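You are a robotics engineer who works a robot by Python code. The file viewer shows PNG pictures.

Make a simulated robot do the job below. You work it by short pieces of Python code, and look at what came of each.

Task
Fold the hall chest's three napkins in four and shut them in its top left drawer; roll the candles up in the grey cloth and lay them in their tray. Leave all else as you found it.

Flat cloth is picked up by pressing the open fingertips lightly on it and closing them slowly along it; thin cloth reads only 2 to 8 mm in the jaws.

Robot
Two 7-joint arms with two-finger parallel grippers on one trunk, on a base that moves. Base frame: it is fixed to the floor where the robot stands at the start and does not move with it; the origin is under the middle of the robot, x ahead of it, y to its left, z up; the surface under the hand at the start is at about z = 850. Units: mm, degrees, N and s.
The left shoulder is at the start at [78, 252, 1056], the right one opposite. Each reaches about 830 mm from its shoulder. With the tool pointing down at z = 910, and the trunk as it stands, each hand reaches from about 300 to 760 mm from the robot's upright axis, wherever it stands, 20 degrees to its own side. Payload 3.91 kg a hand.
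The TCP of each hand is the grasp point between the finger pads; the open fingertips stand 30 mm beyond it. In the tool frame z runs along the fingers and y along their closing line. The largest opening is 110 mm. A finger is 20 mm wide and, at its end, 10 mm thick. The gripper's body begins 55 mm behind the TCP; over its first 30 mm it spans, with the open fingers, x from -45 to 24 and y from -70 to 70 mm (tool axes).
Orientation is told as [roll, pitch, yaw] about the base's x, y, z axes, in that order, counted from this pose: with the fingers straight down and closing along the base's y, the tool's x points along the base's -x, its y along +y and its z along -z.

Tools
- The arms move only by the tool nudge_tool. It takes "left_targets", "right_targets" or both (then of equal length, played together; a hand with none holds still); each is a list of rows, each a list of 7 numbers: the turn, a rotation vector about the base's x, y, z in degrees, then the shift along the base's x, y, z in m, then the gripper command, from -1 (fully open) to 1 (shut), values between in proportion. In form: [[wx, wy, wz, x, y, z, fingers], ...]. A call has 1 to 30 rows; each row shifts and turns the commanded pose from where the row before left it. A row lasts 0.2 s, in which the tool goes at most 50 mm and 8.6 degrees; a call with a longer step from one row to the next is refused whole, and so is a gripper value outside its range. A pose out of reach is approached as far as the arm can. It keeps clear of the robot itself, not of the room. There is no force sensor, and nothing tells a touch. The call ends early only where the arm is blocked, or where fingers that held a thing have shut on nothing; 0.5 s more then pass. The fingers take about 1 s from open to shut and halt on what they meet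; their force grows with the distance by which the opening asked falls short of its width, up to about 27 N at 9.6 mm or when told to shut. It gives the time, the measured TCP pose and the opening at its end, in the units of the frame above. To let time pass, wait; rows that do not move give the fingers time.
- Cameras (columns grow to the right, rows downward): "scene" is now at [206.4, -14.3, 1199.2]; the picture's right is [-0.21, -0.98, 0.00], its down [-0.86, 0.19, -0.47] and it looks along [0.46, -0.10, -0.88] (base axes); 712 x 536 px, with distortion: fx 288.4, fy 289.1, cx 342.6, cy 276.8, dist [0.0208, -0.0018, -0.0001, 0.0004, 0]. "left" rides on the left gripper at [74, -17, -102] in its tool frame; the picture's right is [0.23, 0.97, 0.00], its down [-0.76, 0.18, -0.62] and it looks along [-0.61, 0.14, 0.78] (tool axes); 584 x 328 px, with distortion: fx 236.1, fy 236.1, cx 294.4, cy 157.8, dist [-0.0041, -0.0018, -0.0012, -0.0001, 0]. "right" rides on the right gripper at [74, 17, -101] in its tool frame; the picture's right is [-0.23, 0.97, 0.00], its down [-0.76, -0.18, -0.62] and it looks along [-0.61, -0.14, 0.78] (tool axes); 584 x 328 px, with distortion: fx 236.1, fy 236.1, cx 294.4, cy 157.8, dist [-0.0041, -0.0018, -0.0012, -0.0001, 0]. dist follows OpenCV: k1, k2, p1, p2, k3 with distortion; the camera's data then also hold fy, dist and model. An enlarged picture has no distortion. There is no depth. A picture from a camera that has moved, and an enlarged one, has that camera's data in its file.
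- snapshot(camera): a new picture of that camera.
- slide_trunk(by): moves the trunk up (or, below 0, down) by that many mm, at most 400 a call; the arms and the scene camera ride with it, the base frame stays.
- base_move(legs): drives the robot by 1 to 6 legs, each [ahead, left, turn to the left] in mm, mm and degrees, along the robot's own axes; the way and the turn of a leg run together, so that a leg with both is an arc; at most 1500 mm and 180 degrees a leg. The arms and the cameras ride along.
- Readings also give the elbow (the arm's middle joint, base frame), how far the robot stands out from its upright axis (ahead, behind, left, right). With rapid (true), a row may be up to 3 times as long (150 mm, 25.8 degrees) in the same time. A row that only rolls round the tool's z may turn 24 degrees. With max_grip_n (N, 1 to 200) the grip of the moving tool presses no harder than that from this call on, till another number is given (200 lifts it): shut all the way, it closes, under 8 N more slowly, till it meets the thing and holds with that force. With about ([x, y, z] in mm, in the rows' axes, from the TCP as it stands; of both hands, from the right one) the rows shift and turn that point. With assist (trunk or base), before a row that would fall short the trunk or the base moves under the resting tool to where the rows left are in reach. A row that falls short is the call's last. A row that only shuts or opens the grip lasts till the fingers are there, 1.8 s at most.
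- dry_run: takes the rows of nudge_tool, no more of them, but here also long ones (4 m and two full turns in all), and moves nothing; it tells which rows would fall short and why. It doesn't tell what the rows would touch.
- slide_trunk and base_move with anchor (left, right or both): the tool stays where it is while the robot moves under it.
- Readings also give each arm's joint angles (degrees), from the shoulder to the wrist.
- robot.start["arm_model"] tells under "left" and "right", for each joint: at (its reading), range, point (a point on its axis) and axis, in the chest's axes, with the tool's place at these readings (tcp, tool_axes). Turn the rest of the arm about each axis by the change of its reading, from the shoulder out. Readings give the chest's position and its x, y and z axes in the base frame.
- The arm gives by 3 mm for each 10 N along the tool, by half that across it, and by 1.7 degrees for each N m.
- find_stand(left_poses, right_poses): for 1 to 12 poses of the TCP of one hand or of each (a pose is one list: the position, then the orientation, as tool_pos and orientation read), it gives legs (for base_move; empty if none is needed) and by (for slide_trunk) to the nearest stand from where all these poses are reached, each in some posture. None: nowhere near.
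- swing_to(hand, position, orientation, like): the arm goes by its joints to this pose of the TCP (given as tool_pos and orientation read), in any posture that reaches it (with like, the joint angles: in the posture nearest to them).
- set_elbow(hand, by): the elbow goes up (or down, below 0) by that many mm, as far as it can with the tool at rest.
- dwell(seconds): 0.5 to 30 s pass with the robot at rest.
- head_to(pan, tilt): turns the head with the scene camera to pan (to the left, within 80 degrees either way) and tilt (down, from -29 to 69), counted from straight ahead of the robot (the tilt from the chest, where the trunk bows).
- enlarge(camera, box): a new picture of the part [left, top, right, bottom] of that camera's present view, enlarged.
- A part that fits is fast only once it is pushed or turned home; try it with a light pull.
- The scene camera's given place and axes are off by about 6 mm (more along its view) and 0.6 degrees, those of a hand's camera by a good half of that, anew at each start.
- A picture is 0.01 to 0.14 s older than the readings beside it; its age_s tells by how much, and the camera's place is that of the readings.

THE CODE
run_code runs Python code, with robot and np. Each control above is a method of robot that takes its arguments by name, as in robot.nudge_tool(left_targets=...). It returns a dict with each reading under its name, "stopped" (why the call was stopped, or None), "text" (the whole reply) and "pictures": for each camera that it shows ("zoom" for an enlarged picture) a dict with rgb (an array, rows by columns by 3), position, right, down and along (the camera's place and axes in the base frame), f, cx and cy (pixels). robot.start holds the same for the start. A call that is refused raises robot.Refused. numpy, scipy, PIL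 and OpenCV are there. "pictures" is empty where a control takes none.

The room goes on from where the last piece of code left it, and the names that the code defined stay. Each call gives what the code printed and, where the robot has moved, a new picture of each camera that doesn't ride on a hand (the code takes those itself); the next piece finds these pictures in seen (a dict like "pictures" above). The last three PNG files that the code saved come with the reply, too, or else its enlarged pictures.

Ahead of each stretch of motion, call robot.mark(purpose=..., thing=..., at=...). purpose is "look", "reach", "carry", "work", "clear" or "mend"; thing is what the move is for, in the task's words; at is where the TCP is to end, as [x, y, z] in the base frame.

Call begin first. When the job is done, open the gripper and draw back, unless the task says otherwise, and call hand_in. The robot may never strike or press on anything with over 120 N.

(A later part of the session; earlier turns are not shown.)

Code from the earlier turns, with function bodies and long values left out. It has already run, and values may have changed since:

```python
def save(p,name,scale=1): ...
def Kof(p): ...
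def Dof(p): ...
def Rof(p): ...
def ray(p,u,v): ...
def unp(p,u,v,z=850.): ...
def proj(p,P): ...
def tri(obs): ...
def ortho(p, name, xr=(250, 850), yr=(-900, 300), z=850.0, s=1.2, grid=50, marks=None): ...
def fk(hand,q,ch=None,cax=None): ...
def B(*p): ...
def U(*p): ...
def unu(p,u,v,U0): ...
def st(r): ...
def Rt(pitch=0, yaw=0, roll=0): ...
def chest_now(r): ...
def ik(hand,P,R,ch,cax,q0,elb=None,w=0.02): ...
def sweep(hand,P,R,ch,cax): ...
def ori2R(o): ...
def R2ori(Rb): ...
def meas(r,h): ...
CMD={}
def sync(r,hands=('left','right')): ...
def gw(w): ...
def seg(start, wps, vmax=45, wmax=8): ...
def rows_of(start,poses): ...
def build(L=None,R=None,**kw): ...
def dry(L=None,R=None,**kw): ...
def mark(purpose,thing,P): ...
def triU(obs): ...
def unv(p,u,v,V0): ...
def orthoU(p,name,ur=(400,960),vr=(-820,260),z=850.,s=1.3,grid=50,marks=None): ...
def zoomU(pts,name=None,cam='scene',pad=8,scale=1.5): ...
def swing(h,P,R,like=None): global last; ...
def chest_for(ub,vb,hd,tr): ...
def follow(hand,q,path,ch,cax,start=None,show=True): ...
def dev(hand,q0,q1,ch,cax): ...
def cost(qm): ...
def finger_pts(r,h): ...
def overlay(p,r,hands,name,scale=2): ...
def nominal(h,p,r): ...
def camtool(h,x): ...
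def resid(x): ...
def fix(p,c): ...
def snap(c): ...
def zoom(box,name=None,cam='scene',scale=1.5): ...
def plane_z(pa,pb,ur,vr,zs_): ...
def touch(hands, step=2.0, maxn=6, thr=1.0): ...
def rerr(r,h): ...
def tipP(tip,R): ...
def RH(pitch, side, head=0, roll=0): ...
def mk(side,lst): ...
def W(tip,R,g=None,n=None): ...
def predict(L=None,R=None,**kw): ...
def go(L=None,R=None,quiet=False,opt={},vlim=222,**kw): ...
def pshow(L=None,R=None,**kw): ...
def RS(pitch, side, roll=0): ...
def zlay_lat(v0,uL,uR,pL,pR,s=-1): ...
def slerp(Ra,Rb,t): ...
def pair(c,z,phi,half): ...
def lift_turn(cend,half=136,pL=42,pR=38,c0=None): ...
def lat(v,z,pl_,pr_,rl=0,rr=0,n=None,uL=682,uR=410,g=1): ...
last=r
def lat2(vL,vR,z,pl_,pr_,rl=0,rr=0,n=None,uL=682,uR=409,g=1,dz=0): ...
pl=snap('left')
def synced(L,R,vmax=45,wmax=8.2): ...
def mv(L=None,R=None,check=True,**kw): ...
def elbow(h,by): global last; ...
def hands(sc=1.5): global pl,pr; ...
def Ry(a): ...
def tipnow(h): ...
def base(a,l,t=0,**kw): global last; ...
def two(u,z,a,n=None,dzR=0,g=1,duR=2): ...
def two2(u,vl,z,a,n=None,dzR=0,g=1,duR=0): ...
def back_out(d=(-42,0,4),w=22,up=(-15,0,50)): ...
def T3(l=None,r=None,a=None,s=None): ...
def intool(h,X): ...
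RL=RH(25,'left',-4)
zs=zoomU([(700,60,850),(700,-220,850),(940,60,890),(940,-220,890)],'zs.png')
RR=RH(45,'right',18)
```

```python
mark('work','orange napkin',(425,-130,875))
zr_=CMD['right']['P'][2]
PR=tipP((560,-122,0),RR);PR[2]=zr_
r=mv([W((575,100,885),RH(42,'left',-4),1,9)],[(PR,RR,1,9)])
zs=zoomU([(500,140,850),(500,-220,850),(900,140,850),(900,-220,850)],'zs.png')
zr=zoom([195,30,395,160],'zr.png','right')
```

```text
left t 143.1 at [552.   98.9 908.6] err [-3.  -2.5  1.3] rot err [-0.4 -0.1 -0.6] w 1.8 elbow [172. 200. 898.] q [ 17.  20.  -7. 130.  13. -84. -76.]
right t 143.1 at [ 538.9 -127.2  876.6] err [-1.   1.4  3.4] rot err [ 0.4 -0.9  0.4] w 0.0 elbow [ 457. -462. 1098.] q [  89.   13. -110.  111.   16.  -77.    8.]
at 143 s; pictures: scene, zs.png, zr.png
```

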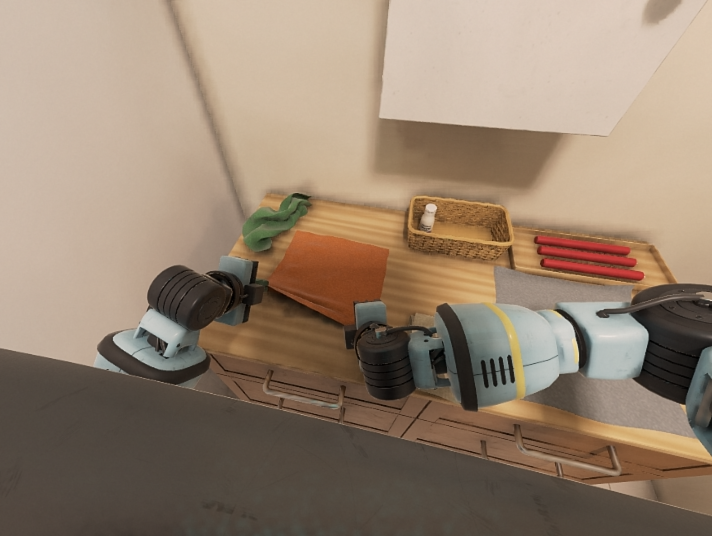

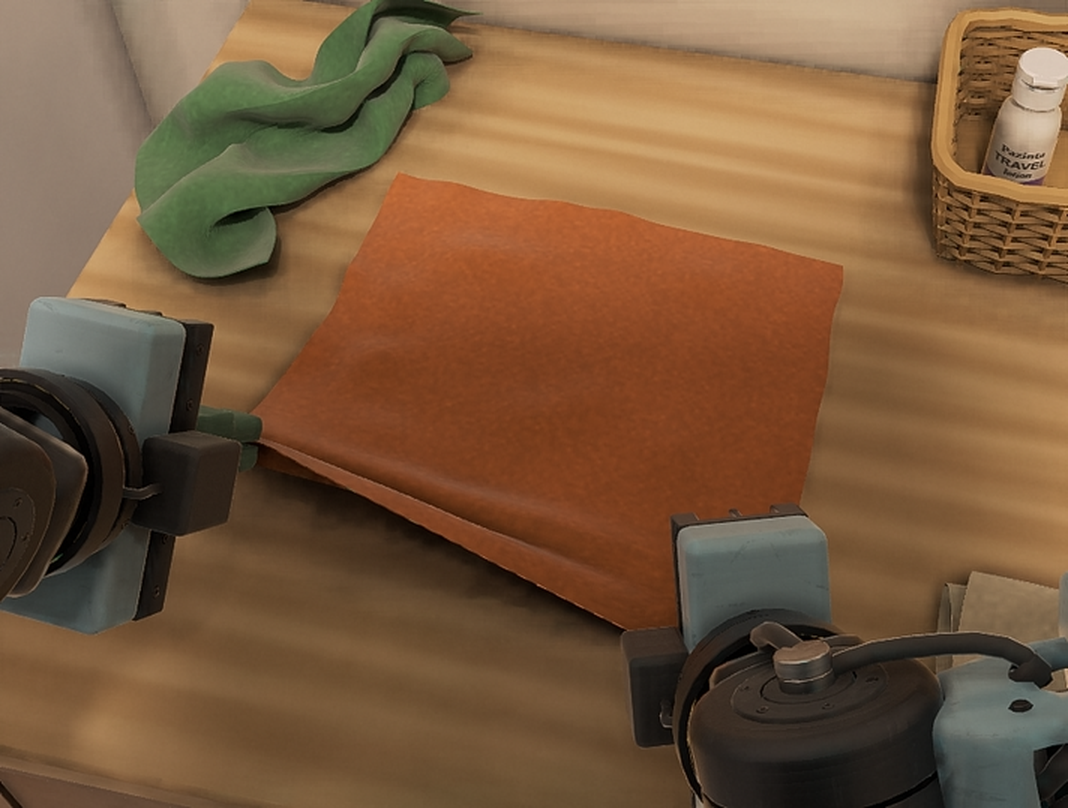

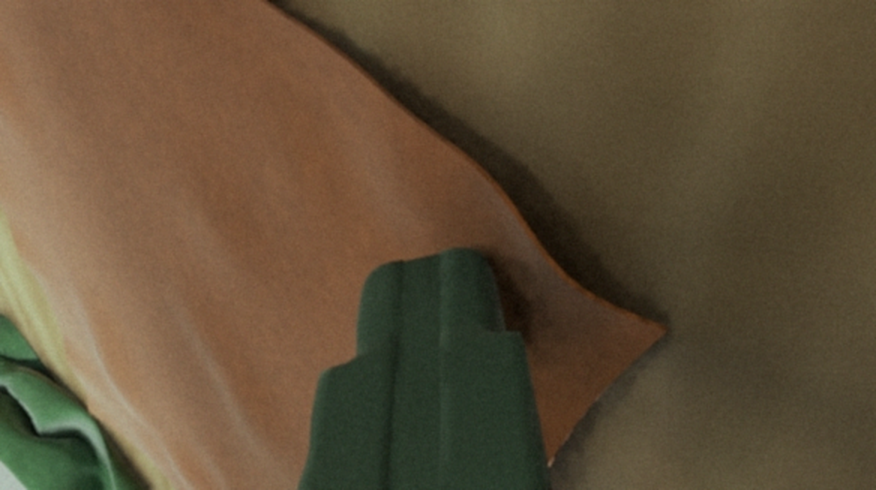

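```python
print([U(unp(zs,u/1.5,v/1.5,850)).round() for u,v in [(399,173),(843,267)]], U(unp(zr,668/1.5,327/1.5,851)).round())
r=mv([W((562,82,880),RH(45,'left',-4),1,2)])
base(-112,0)
hands()
zs=zoomU([(380,140,850),(380,-220,850),(720,140,850),(720,-220,850)])
orthoU(zs,'o2.png',vr=(-260,160),s=2.2,ur=(360,740),z=850)
```

```text
[array([791.,  93., 850.]), array([ 771., -156.,  850.])] [ 521. -139.  851.]
left t 143.9 at [539.1  83.2 903.5] err [-1.7 -0.3  2.3] rot err [-0.2  0.   0. ] w 1.8 elbow [148. 186. 893.] q [ 13.  18.  -9. 132.   7. -80. -75.]
base None [  -4.3 -159.2    0. ] -4.9 tips [447.1  82.5 882. ] [ 446.3 -120.7  855.9] w 1.8 0.0
at 146 s; pictures: scene, l0.png, r0.png, o2.png
```

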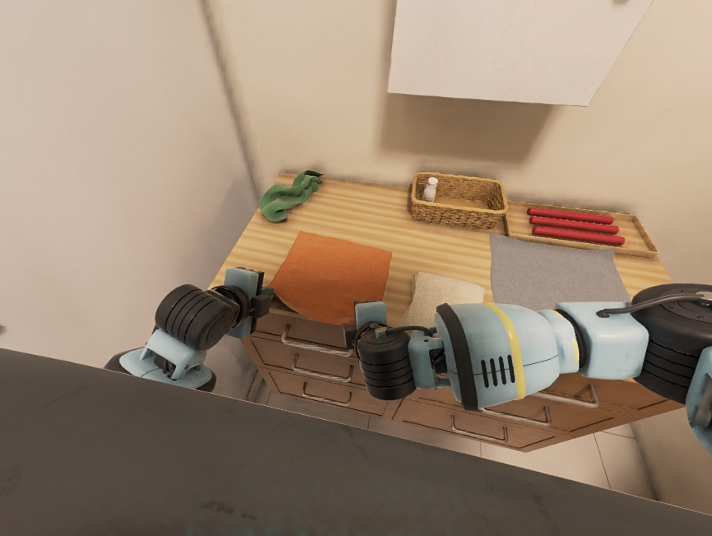

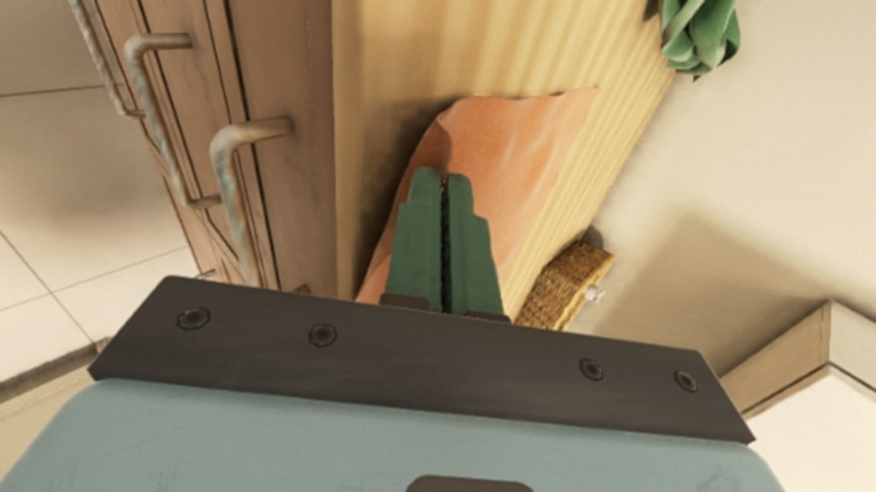

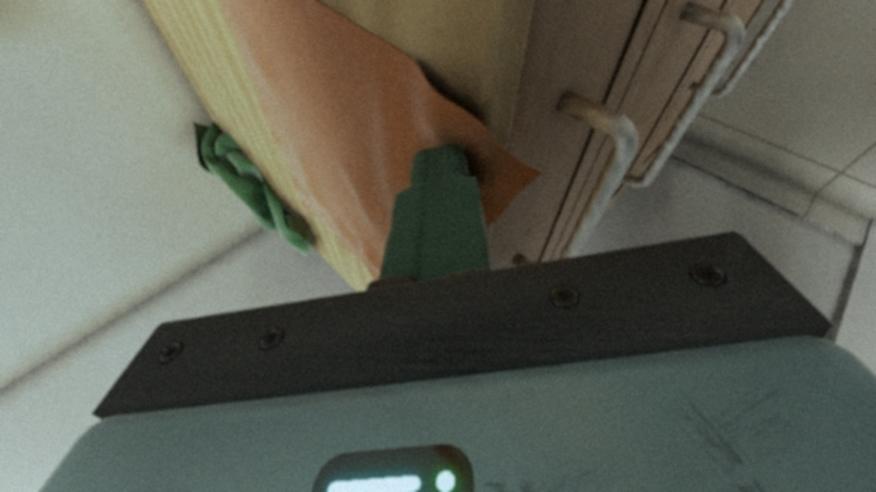

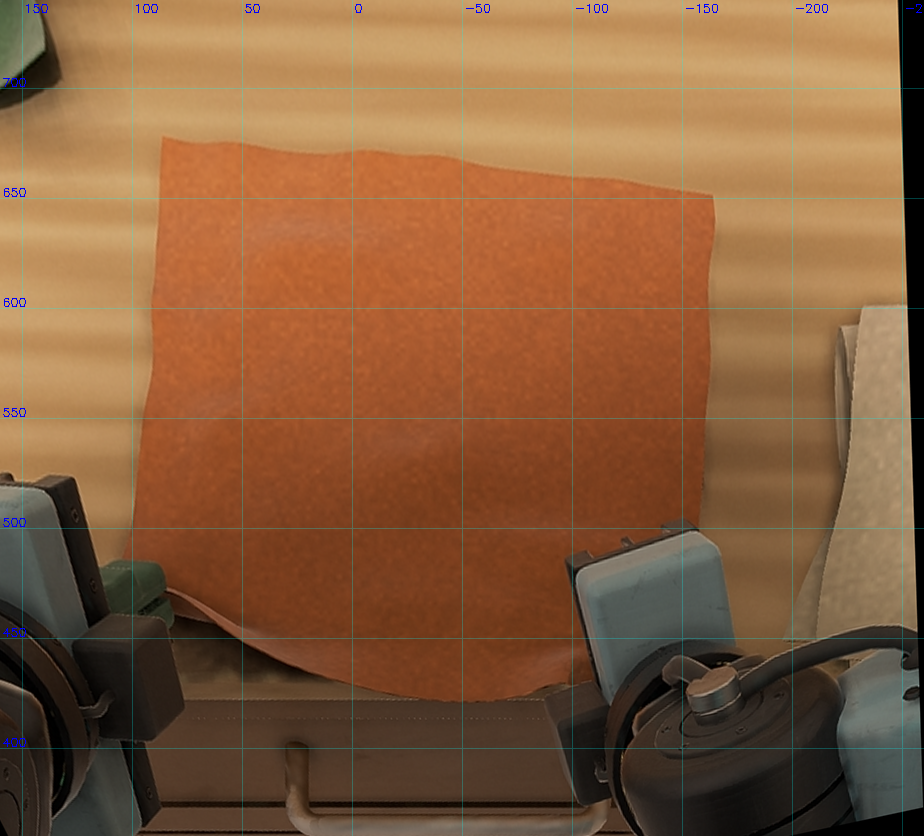

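```python
P=CMD['right']['P']
r=mv(None,[(P+[-8,0,0],None,1,1),(P+[-10,0,30],None,1,2)],quiet=True); sync(r,['right'])
RR=RH(66,'right',15)
mark('reach','orange napkin',(393,-130,862))
r=mv(None,[W((392,-132,880),RH(62,'right',15),gw(14),3),W((380,-134,857),RR,gw(56),2)])
zr=zoom([170,40,430,200],'zr.png','right')
zs=zoomU([(370,-60,850),(370,-200,850),(480,-60,850),(480,-200,850)],'zs.png')
```

```text
right t 148.7 at [ 353.4 -140.8  869.6] err [-0.1  0.3  0.4] rot err [ 0.1 -0.1  0.1] w 55.6 elbow [ 323. -442. 1050.] q [  81.    9. -123.  118.  -14.  -99.   22.]
at 149 s; pictures: scene, zr.png, zs.png
```

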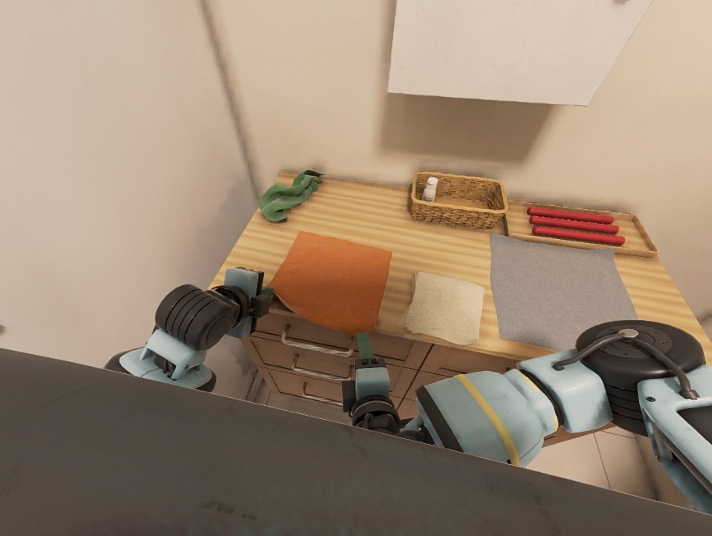

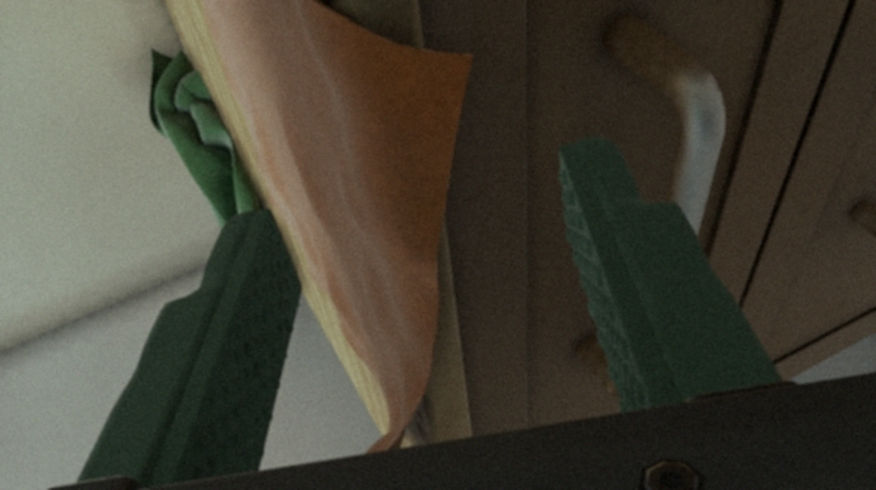

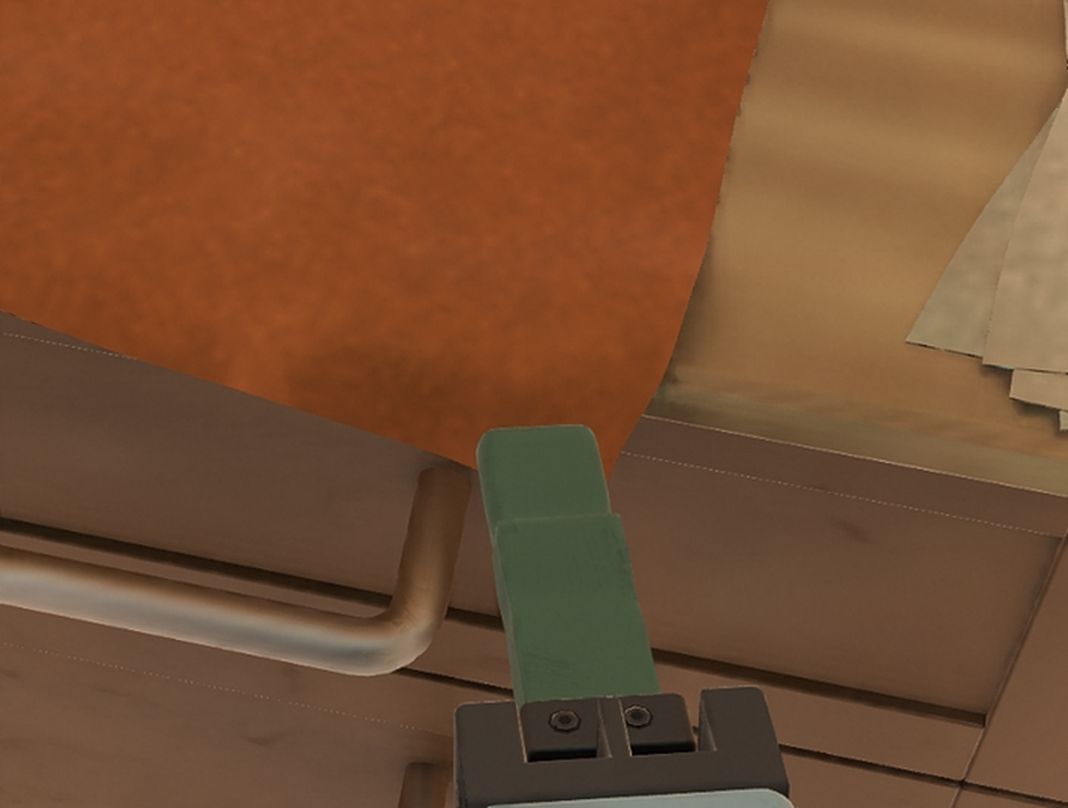

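```python
X,e=triU([(zr,474/1.5,53/1.5),(zs,598/1.5,508/1.5)]); print(X,e,[unv(zr,474/1.5,53/1.5,v).round() for v in (-138,-143,-148)])
```

```text
[ 413.5 -142.   825.5] [0.6 0.6] [array([ 421., -138.,  822.]), array([ 413., -143.,  826.]), array([ 405., -148.,  830.])]
at 149 s; pictures: none, as the robot has not moved
```

```python
RR=RH(72,'right',12)
mark('work','orange napkin',(390,-136,861))
r=mv(None,[W((392,-135,849),RR,gw(82),2),W((431,-127,849),RR,gw(82),2),W((430,-127,855),RR,gw(78),1),W((414,-130,859),RR,gw(54),3),W((415,-130,854),RR,gw(24),2),W((418,-129,852),RR,1,2),(None,None,1,1)])
zr=zoom([170,40,430,200],'zr.png','right');zl=zoom([170,40,430,200],'zl.png','left')
zs=zoomU([(380,140,850),(380,-220,850),(720,140,850),(720,-220,850)],'zs.png')
```

```text
right t 151.4 at [ 389.7 -133.8  861.6] err [-0.4  1.2  0.3] rot err [0.1 0.1 0. ] w 1.8 elbow [ 314. -441. 1033.] q [  77.    9. -120.  109.  -20.  -96.   21.]
at 151 s; pictures: scene, zr.png, zl.png, zs.png
```

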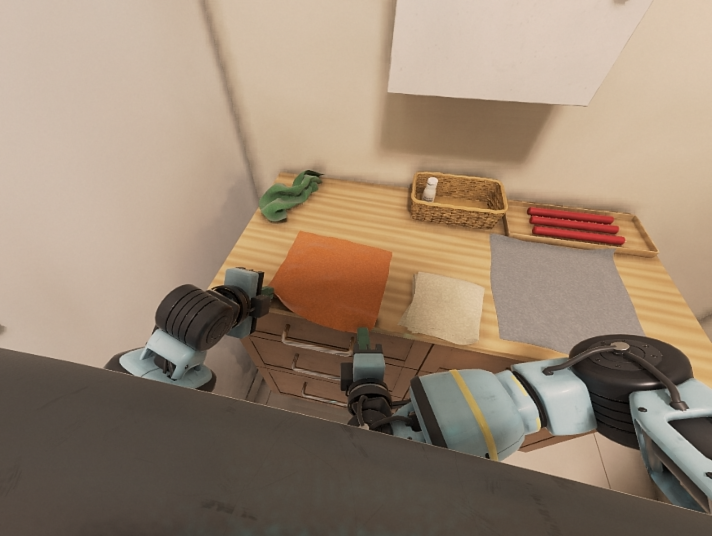

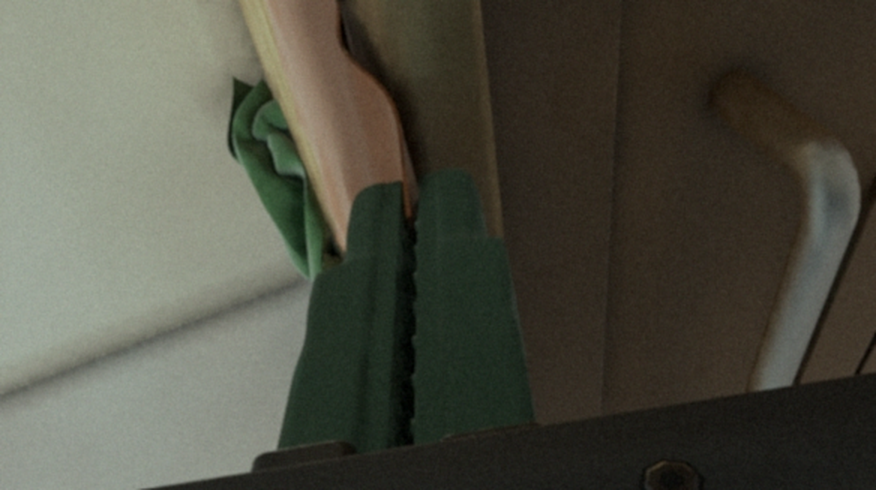

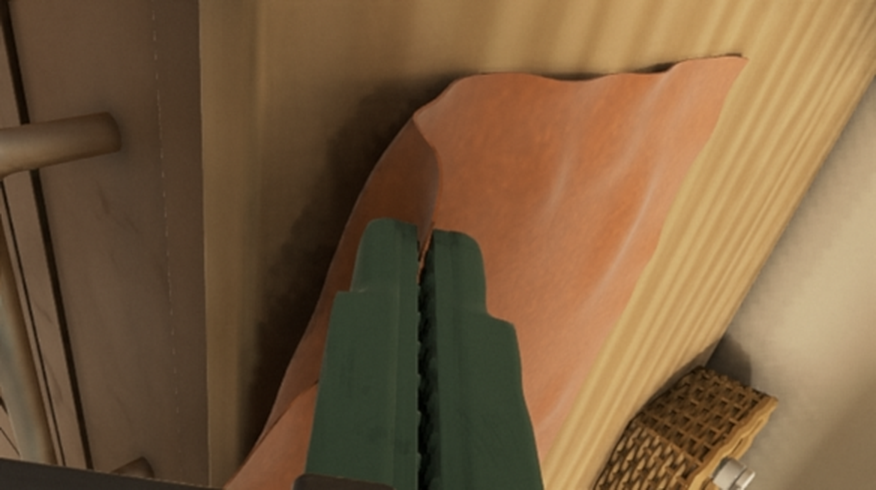

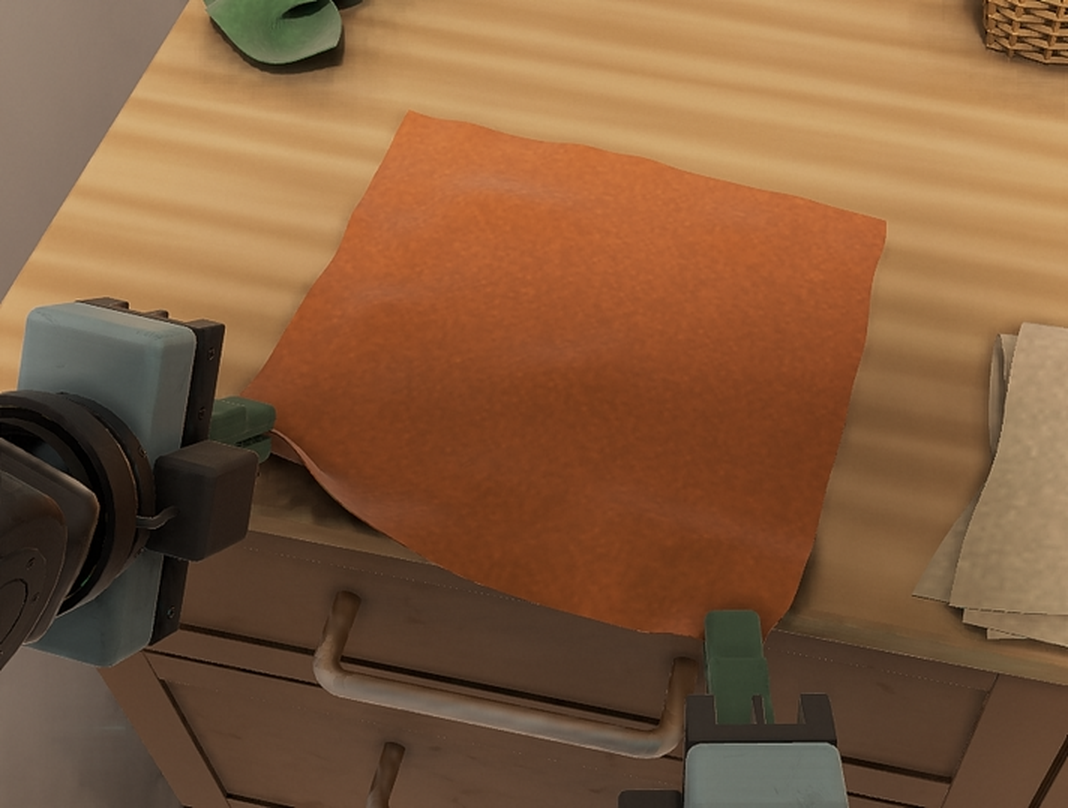

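```python
def lift_turn2(cend,half,zh,pL,pR,c0):
    L=[];R=[]
    RLe,RRe=RS(pL,'left'),RS(pR,'right'); RL0,RR0=RH(58,'left',-4),RH(58,'right',12)
    for (c,z,phi,t,n) in [((458,c0[1]),895,-4,None,2),((520,c0[1]-8),1000,-10,0,4),((545,c0[1]-10),zh-25,-30,0.22,4),((540,(c0[1]+cend[1])/2-5),zh,-60,0.6,5),(cend,zh,-90,1,5)]:
        a,b=pair(c,z,phi,half)
        RL,RR=(RH(52,'left',-4),RH(66,'right',12)) if t is None else (slerp(RL0,RLe,t),slerp(RR0,RRe,t))
        L.append(W(a,RL,1,n));R.append(W(b,RR,1,n))
    return L,R
L,R=lift_turn2((522,18),113,1116,32,32,(430,-24))
L,R=synced(L,R); pshow(L,R); d=dry(L,R)
```

```text
left max err 0.0 elbow v 176.0 199.0 min z 894.0 end [ 338.  184. 1115.] q end [  85.   19.  -38.   89.   37. -106. -143.]
right max err 0.0 elbow v -487.0 -276.0 min z 1053.0 end [ 338. -276. 1218.] q end [ 107.  -19.  -74.   85.   55. -111.   94.]
dry 20 rows: right hand would fall short: row 20 (row 20: the arm would meet the robot's body; short by 17.0 mm and 8.0 degrees; no clear posture reaches the last pose from here; it does with the base 71.0 mm ahead and 71.0 to the left; it does with the tool turned by [10.0, 10.0, 6.0] degrees about the base axes; with assist the robot looks for a place from which the rows are in reach)
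at 151 s; pictures: scene
```

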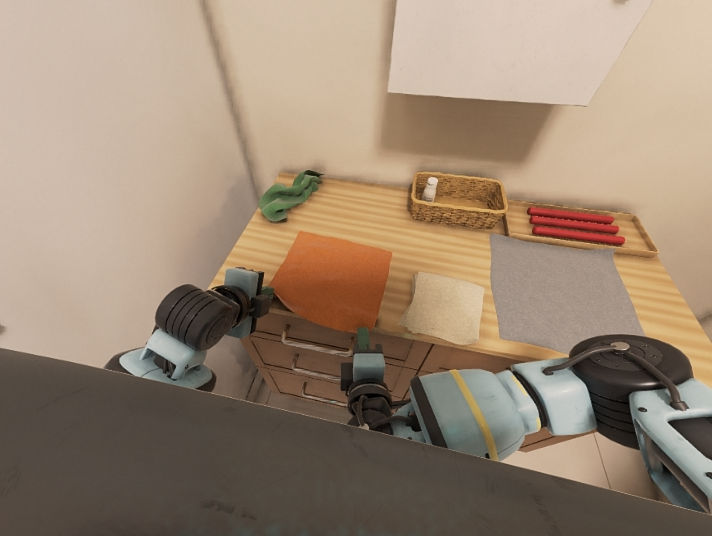

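```python
def lift_turn2(cend,half,zh,pL,pR,c0,rl=0,rr=0,start=(RH(52,'left',-4),RH(66,'right',12))):
    L=[];R=[]
    RLe,RRe=RS(pL,'left',rl),RS(pR,'right',rr); RL0,RR0=RH(58,'left',-4),RH(58,'right',12)
    for (c,z,phi,t,n) in [((458,c0[1]),895,-4,None,2),((520,c0[1]-8),1000,-10,0,4),((545,c0[1]-10),zh-25,-30,0.22,4),((540,(c0[1]+cend[1])/2-5),zh,-60,0.6,5),(cend,zh,-90,1,5)]:
        a,b=pair(c,z,phi,half)
        RL,RR=start if t is None else (slerp(RL0,RLe,t),slerp(RR0,RRe,t))
        L.append(W(a,RL,1,n));R.append(W(b,RR,1,n))
    return L,R
for cv,rr,rl in [(18,20,-8),(30,25,-10)]:
    L,R=lift_turn2((522,cv),113,1116,30,28,(430,-24),rl,rr)
    L,R=synced(L,R); pshow(L,R); d=dry(L,R)
```

```text
left max err 0.0 elbow v 176.0 204.0 min z 894.0 end [ 334.  192. 1110.] q end [  84.   21.  -34.   88.   44. -104. -146.]
right max err 0.0 elbow v -487.0 -298.0 min z 1053.0 end [ 328. -298. 1106.] q end [  84.  -16.  -56.   99.   37. -110.   79.]
dry 21 rows: every row is in reach
left max err 0.0 elbow v 176.0 210.0 min z 894.0 end [ 329.  202. 1108.] q end [  83.   22.  -32.   88.   46. -103. -148.]
right max err 0.0 elbow v -487.0 -301.0 min z 1053.0 end [ 325. -301. 1095.] q end [  82.  -16.  -55.  100.   36. -106.   77.]
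dry 22 rows: every row is in reach
at 151 s; pictures: scene
```

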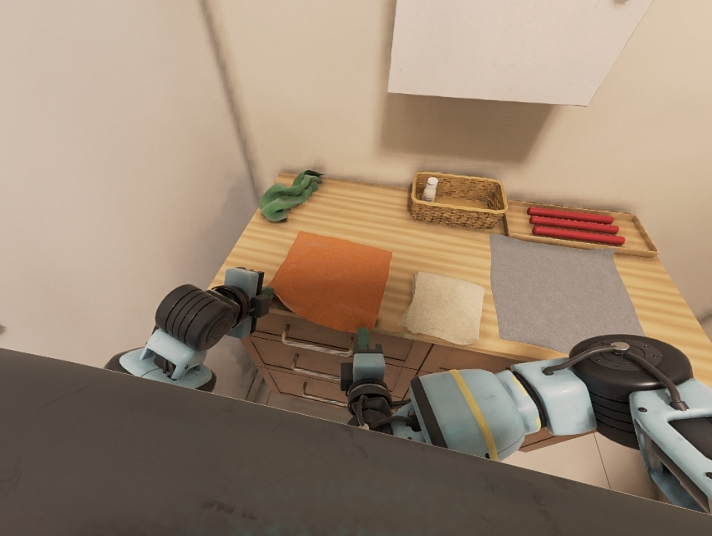

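```python
mark('work','orange napkin',L[-1][0])
r=mv(L[:3],R[:3]); print(r['stands out'])
hands()
```

```text
left t 154.0 at [ 577.8   67.8 1109.3] err [ 0.1 -0.5  0.6] rot err [-0.2 -0.2 -0.3] w 1.8 elbow [253. 197. 987.] q [ 56.  20. -14. 115.  24. -92. -90.]
right t 154.0 at [ 465.1 -135.5 1111. ] err [-0.9  0.9  0.7] rot err [ 0.3 -0.1 -0. ] w 1.8 elbow [ 362. -465. 1174.] q [100.  14. -79. 118.  36. -98.  15.]
[620.0, 280.0, 420.0, 370.0]
at 155 s; pictures: scene, l0.png, r0.png
```

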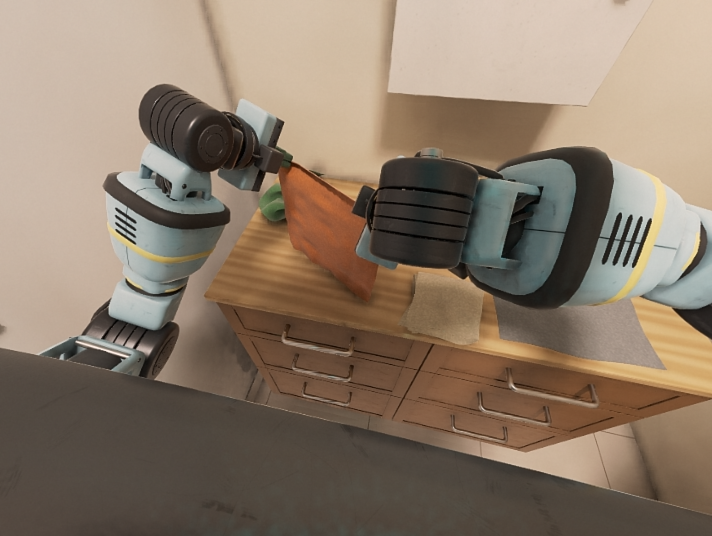

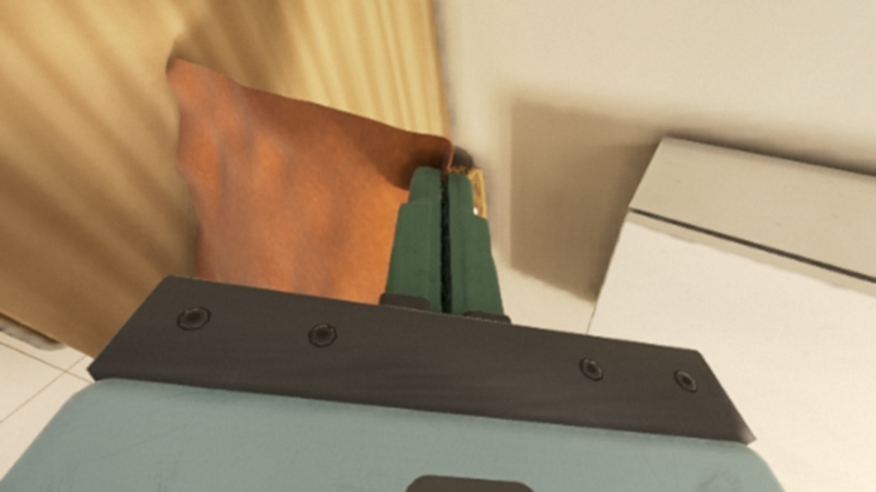

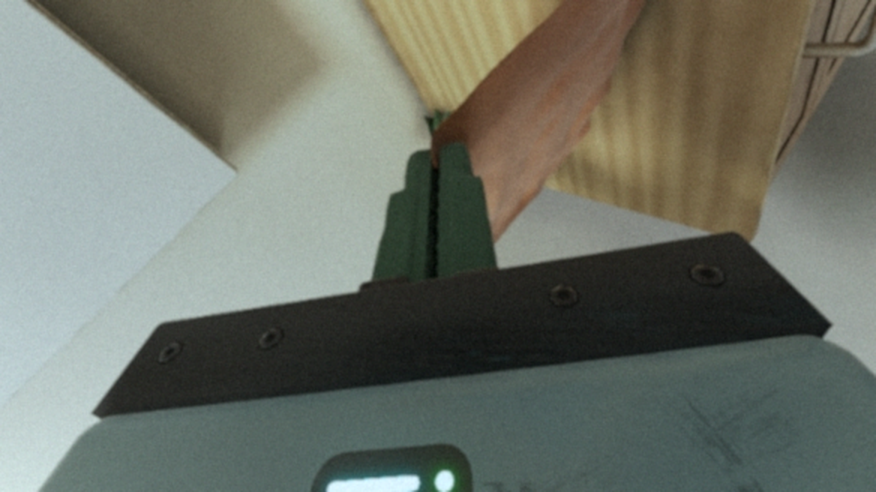

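```python
uL,uR=637,411
wp=[lat(8,1098,28,24,-8,22,n=2,uL=uL,uR=uR),lat(-70,1045,24,18,-6,12,n=4,uL=uL,uR=uR),lat(-193,962,20,13,-5,2,n=6,uL=uL,uR=uR)]
r=mv(L[3:]+[w[0] for w in wp],R[3:]+[w[1] for w in wp])
hands()
zs=zoomU([(380,40,850),(380,-240,850),(680,40,850),(680,-240,850)])
orthoU(zs,'o2.png',vr=(-260,60),s=2.4,ur=(360,700),z=849)
```

```text
left t 160.7 at [ 625.5 -189.4  990. ] err [-1.3  1.  -0.1] rot err [ 0.2  0.1 -0. ] w 1.8 elbow [ 343.   36. 1102.] q [  85.   -5.  -53.   57.   37.  -89. -134.]
right t 160.7 at [ 405.3 -193.5  992.8] err [1.  0.6 1.6] rot err [ 0.3 -0.1 -0.4] w 1.8 elbow [ 341. -502. 1114.] q [  88.   20.  -76.  115.   63. -101.   89.]
at 161 s; pictures: scene, l0.png, r0.png, o2.png
```

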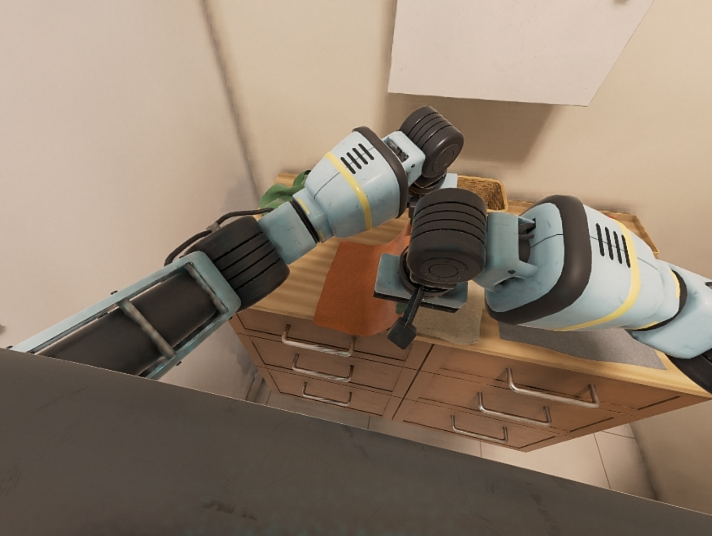

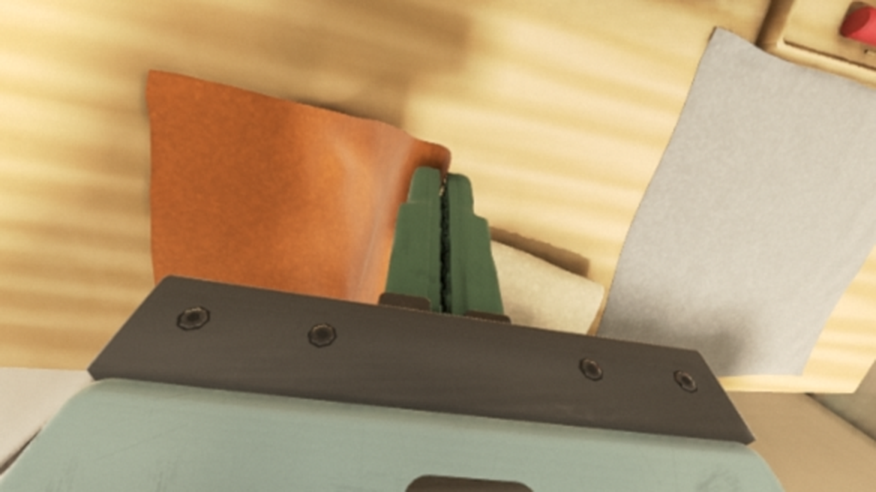

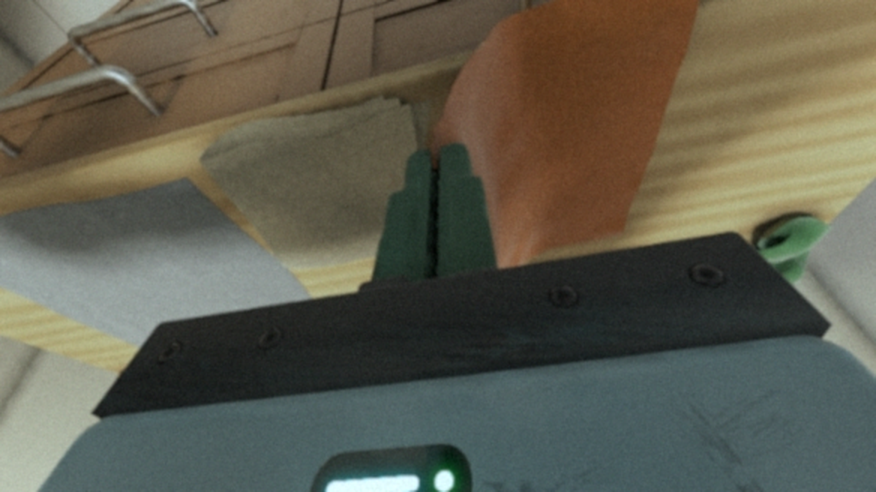

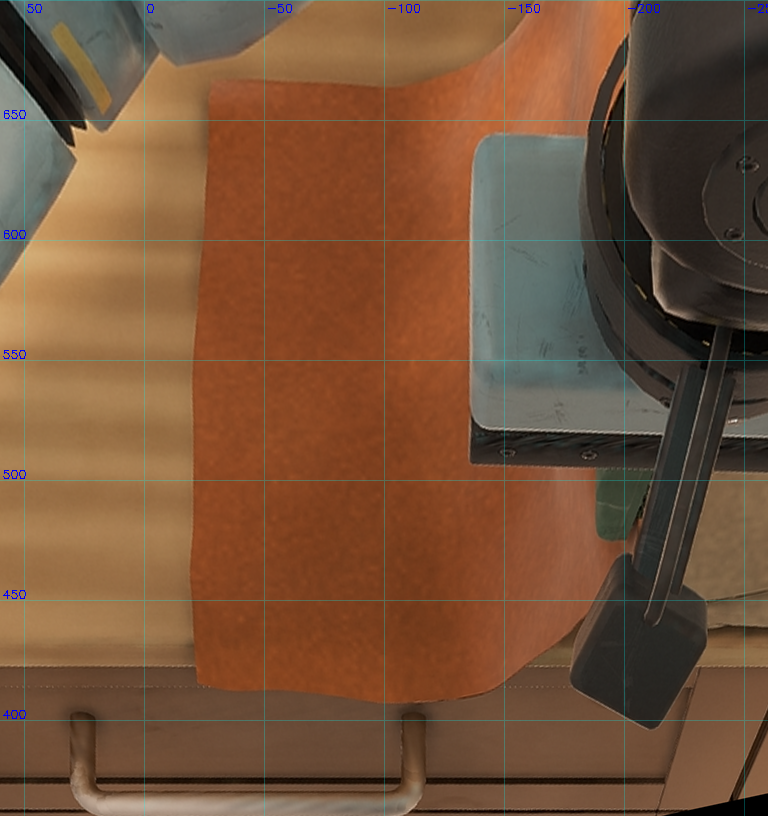

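```python
uL,uR=611,385
wp=[lat(-222,958,17,13,-5,2,n=3,uL=uL,uR=uR)]
r=mv([w[0] for w in wp],[w[1] for w in wp])
hands()
zs=zoomU([(380,40,850),(380,-240,850),(680,40,850),(680,-240,850)])
orthoU(zs,'o2.png',vr=(-260,60),s=2.4,ur=(360,700),z=849)
```

```text
left t 161.9 at [ 601.4 -217.9  985.6] err [-0.9  1.5 -1. ] rot err [ 0.   0.4 -0.1] w 1.8 elbow [ 339.   16. 1101.] q [  84.   -9.  -53.   56.   37.  -92. -132.]
right t 161.9 at [ 379.4 -222.1  988.7] err [1.2 0.9 1.5] rot err [ 0.2 -0.  -0.5] w 1.8 elbow [ 330. -531. 1111.] q [  87.   26.  -77.  124.   63. -102.   92.]
at 162 s; pictures: scene, l0.png, r0.png, o2.png
```

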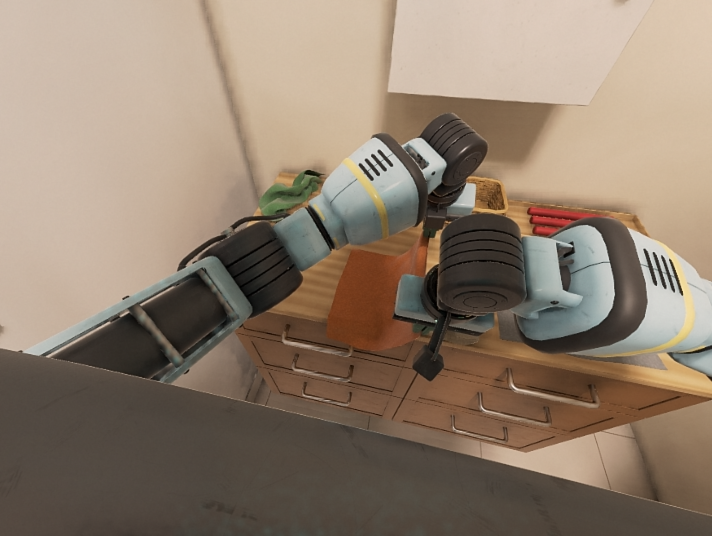

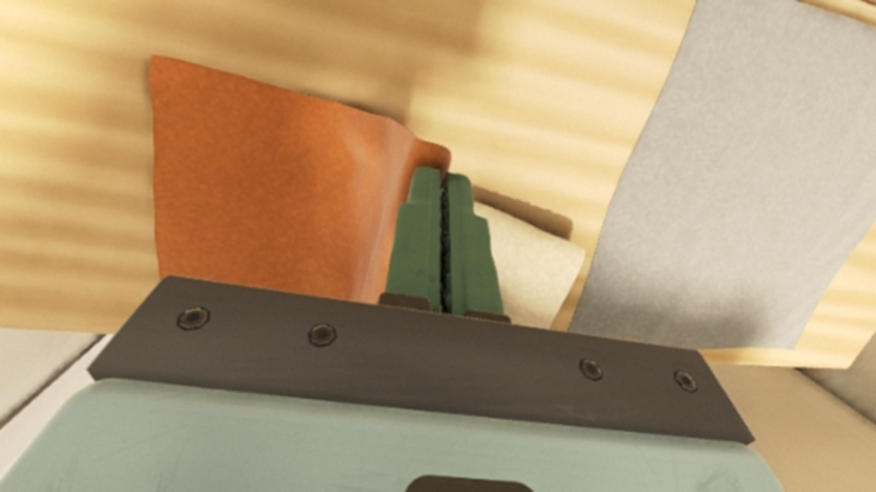

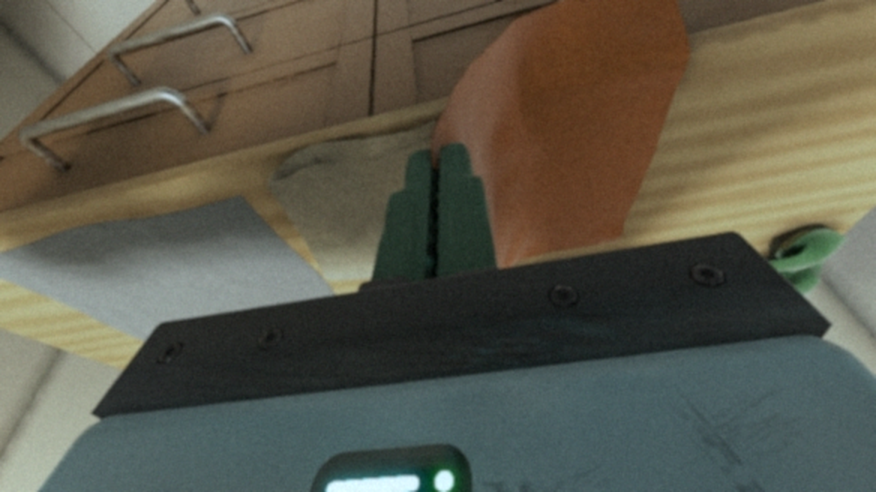

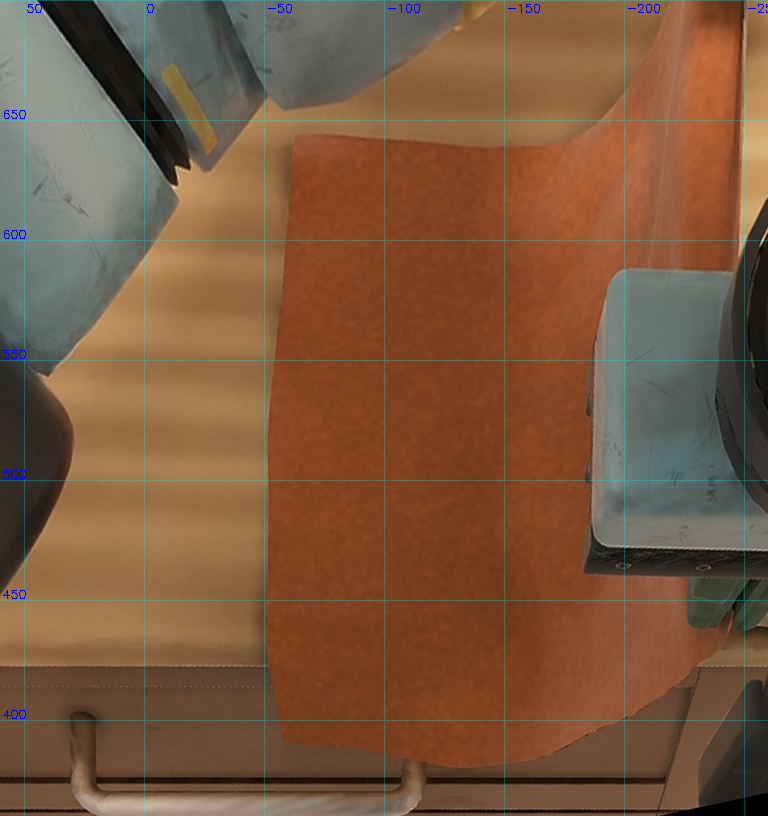

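```python
print(U(unp(pl,153/1.5,55/1.5,850)))
wp=[lat2(-185,-185,945,18,13,-10,-2,2,uL=622,uR=396),lat2(-130,-130,922,19,13,-20,-8,3,uL=630,uR=404),lat2(-92,-91,886,19,13,-27,-14,3,dz=2,uL=632,uR=406),lat2(-77,-76,862,19,13,-29,-16,2,dz=3,uL=632,uR=406)]
L=[w[0] for w in wp];R=[w[1] for w in wp]
L,R=synced(L,R); pshow(L,R)
mark('work','orange napkin',L[-1][0])
r=mv(L,R)
hands()
zoom([200,70,420,195],'zl.png','left');zoom([130,40,380,190],'zr.png','right');
```

```text
[636.89862159 -60.89879442 850.        ]
left max err 0.0 elbow v 38.0 157.0 min z 1011.0 end [ 291.  157. 1011.] q end [  65.   15.  -39.   68.   56.  -72. -158.]
right max err 0.0 elbow v -507.0 -322.0 min z 1092.0 end [ 331. -322. 1092.] q end [  86.  -11.  -92.   78.   56. -104.   91.]
left t 164.5 at [622.3 -61.1 889.4] err [-1.2  1.4 -0.4] rot err [ 0.3  0.2 -0.1] w 1.8 elbow [ 291.  160. 1013.] q [  66.   15.  -39.   68.   56.  -72. -158.]
right t 164.5 at [401.  -66.3 891.9] err [1.5 1.4 1.8] rot err [ 0.1 -0.4 -0.4] w 1.8 elbow [ 338. -319. 1112.] q [  90.  -11.  -97.   78.   61. -100.   93.]
at 165 s; pictures: scene, r0.png, zl.png, zr.png
```

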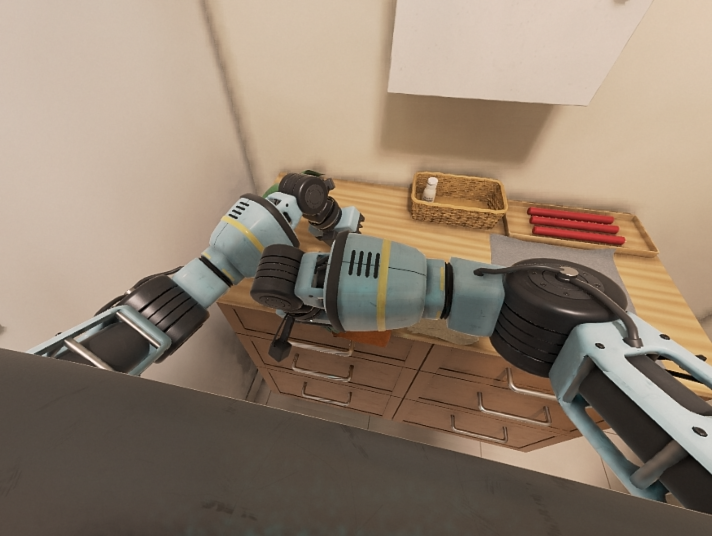

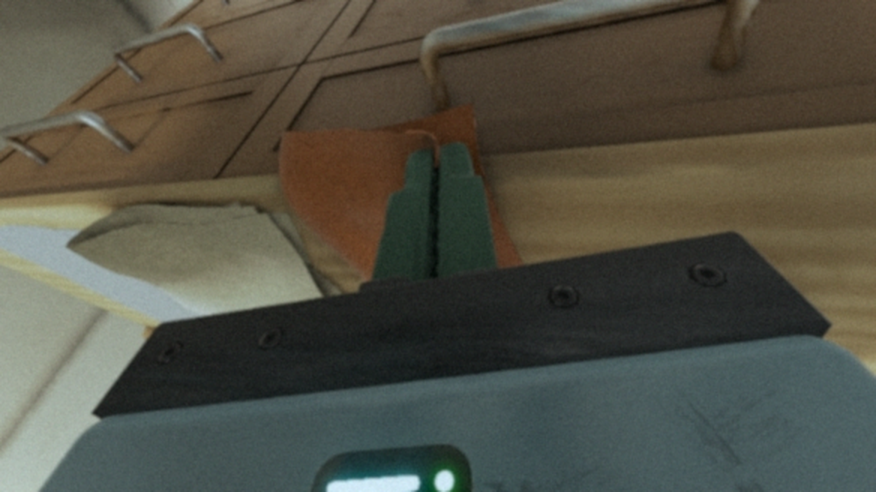

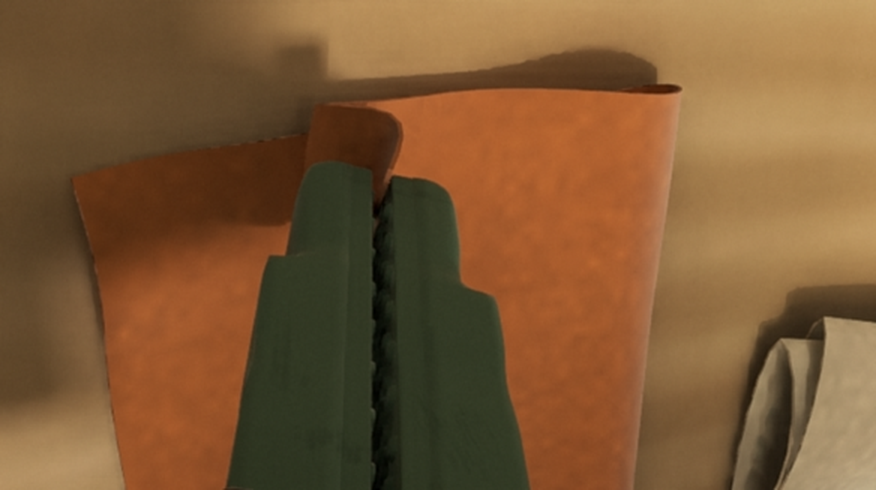

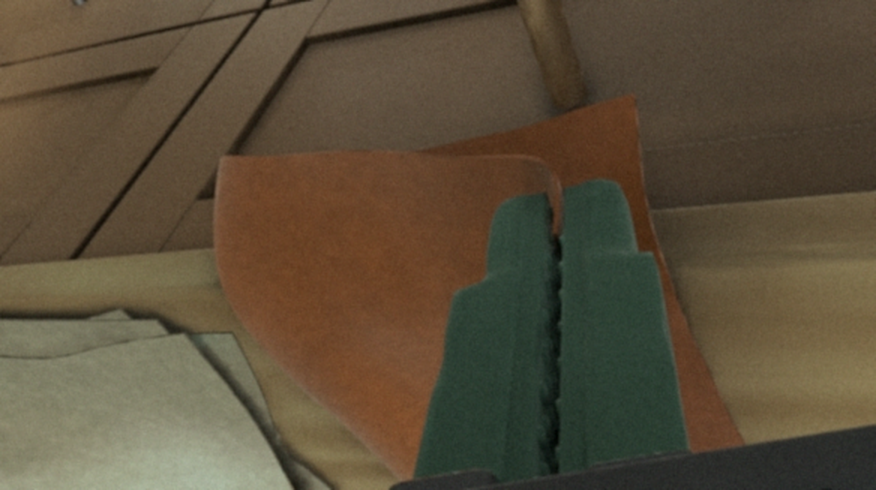

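```python
zl=zoom([200,70,420,195],None,'left');zr=zoom([130,40,380,190],None,'right')
print('far bottom',U(unp(zl,73/1.5,177/1.5,851)).round(1),'crease',U(unp(zl,682/1.5,90/1.5,858)).round(1),'hem bend',U(unp(zl,315/1.5,104/1.5,856)).round(1))
print('near bottom',[U(unp(zr,635/1.5,96/1.5,z)).round(1) for z in (849,835,825)],'crease',U(unp(zr,221/1.5,157/1.5,855)).round(1))
print([ (meas(last,h)[0]+meas(last,h)[1][:,2]*30).round(1) for h in ('left','right')])
```

```text
far bottom [637.7 -32.5 851. ] crease [ 649.  -149.6  858. ] hem bend [647.9 -69.  856. ]
near bottom [array([389.5, -60.6, 849. ]), array([398.5, -65.2, 835. ]), array([404.9, -68.4, 825. ])] crease [ 386.7 -146.8  855. ]
[array([630.7, -75.5, 864.5]), array([407.7, -74.6, 863.8])]
at 165 s; pictures: 358_zoom.png, 359_zoom.png
```

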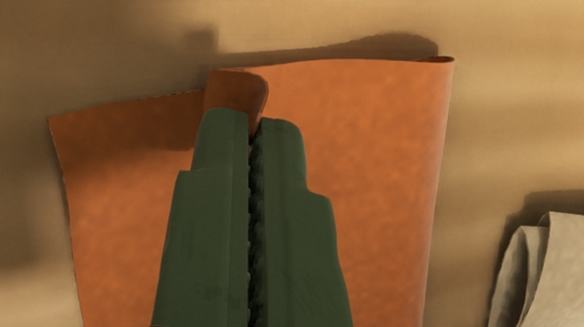

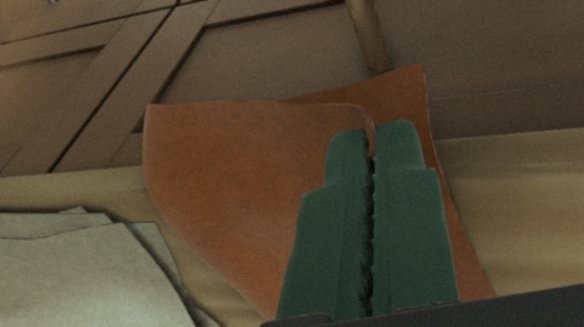

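```python
wp=[lat2(-64,-69,862,19,13,-29,-16,3,dz=7,g=gw(22),uL=634,uR=406),lat2(-32,-50,866,19,13,-27,-14,3,dz=7,g=gw(22),uL=636,uR=406),lat2(-15,-55,920,25,20,-15,-5,3,g=gw(30),uL=630,uR=406)]
L=[w[0] for w in wp];R=[w[1] for w in wp]
mark('clear','orange napkin',L[-1][0])
r=mv(L,R)
hands()
```

```text
left t 167.2 at [617.7  -6.9 945.7] err [-0.1  0.4 -0.6] rot err [ 0.2 -0.1 -0. ] w 29.7 elbow [ 289.  202. 1030.] q [  68.   23.  -42.   83.   46.  -80. -147.]
right t 167.2 at [395.9 -52.2 949.3] err [0.1 0.2 1.2] rot err [ 0.2 -0.  -0. ] w 29.7 elbow [ 351. -344. 1136.] q [ 94.  -7. -92.  92.  58. -98.  99.]
at 167 s; pictures: scene, l0.png, r0.png
```

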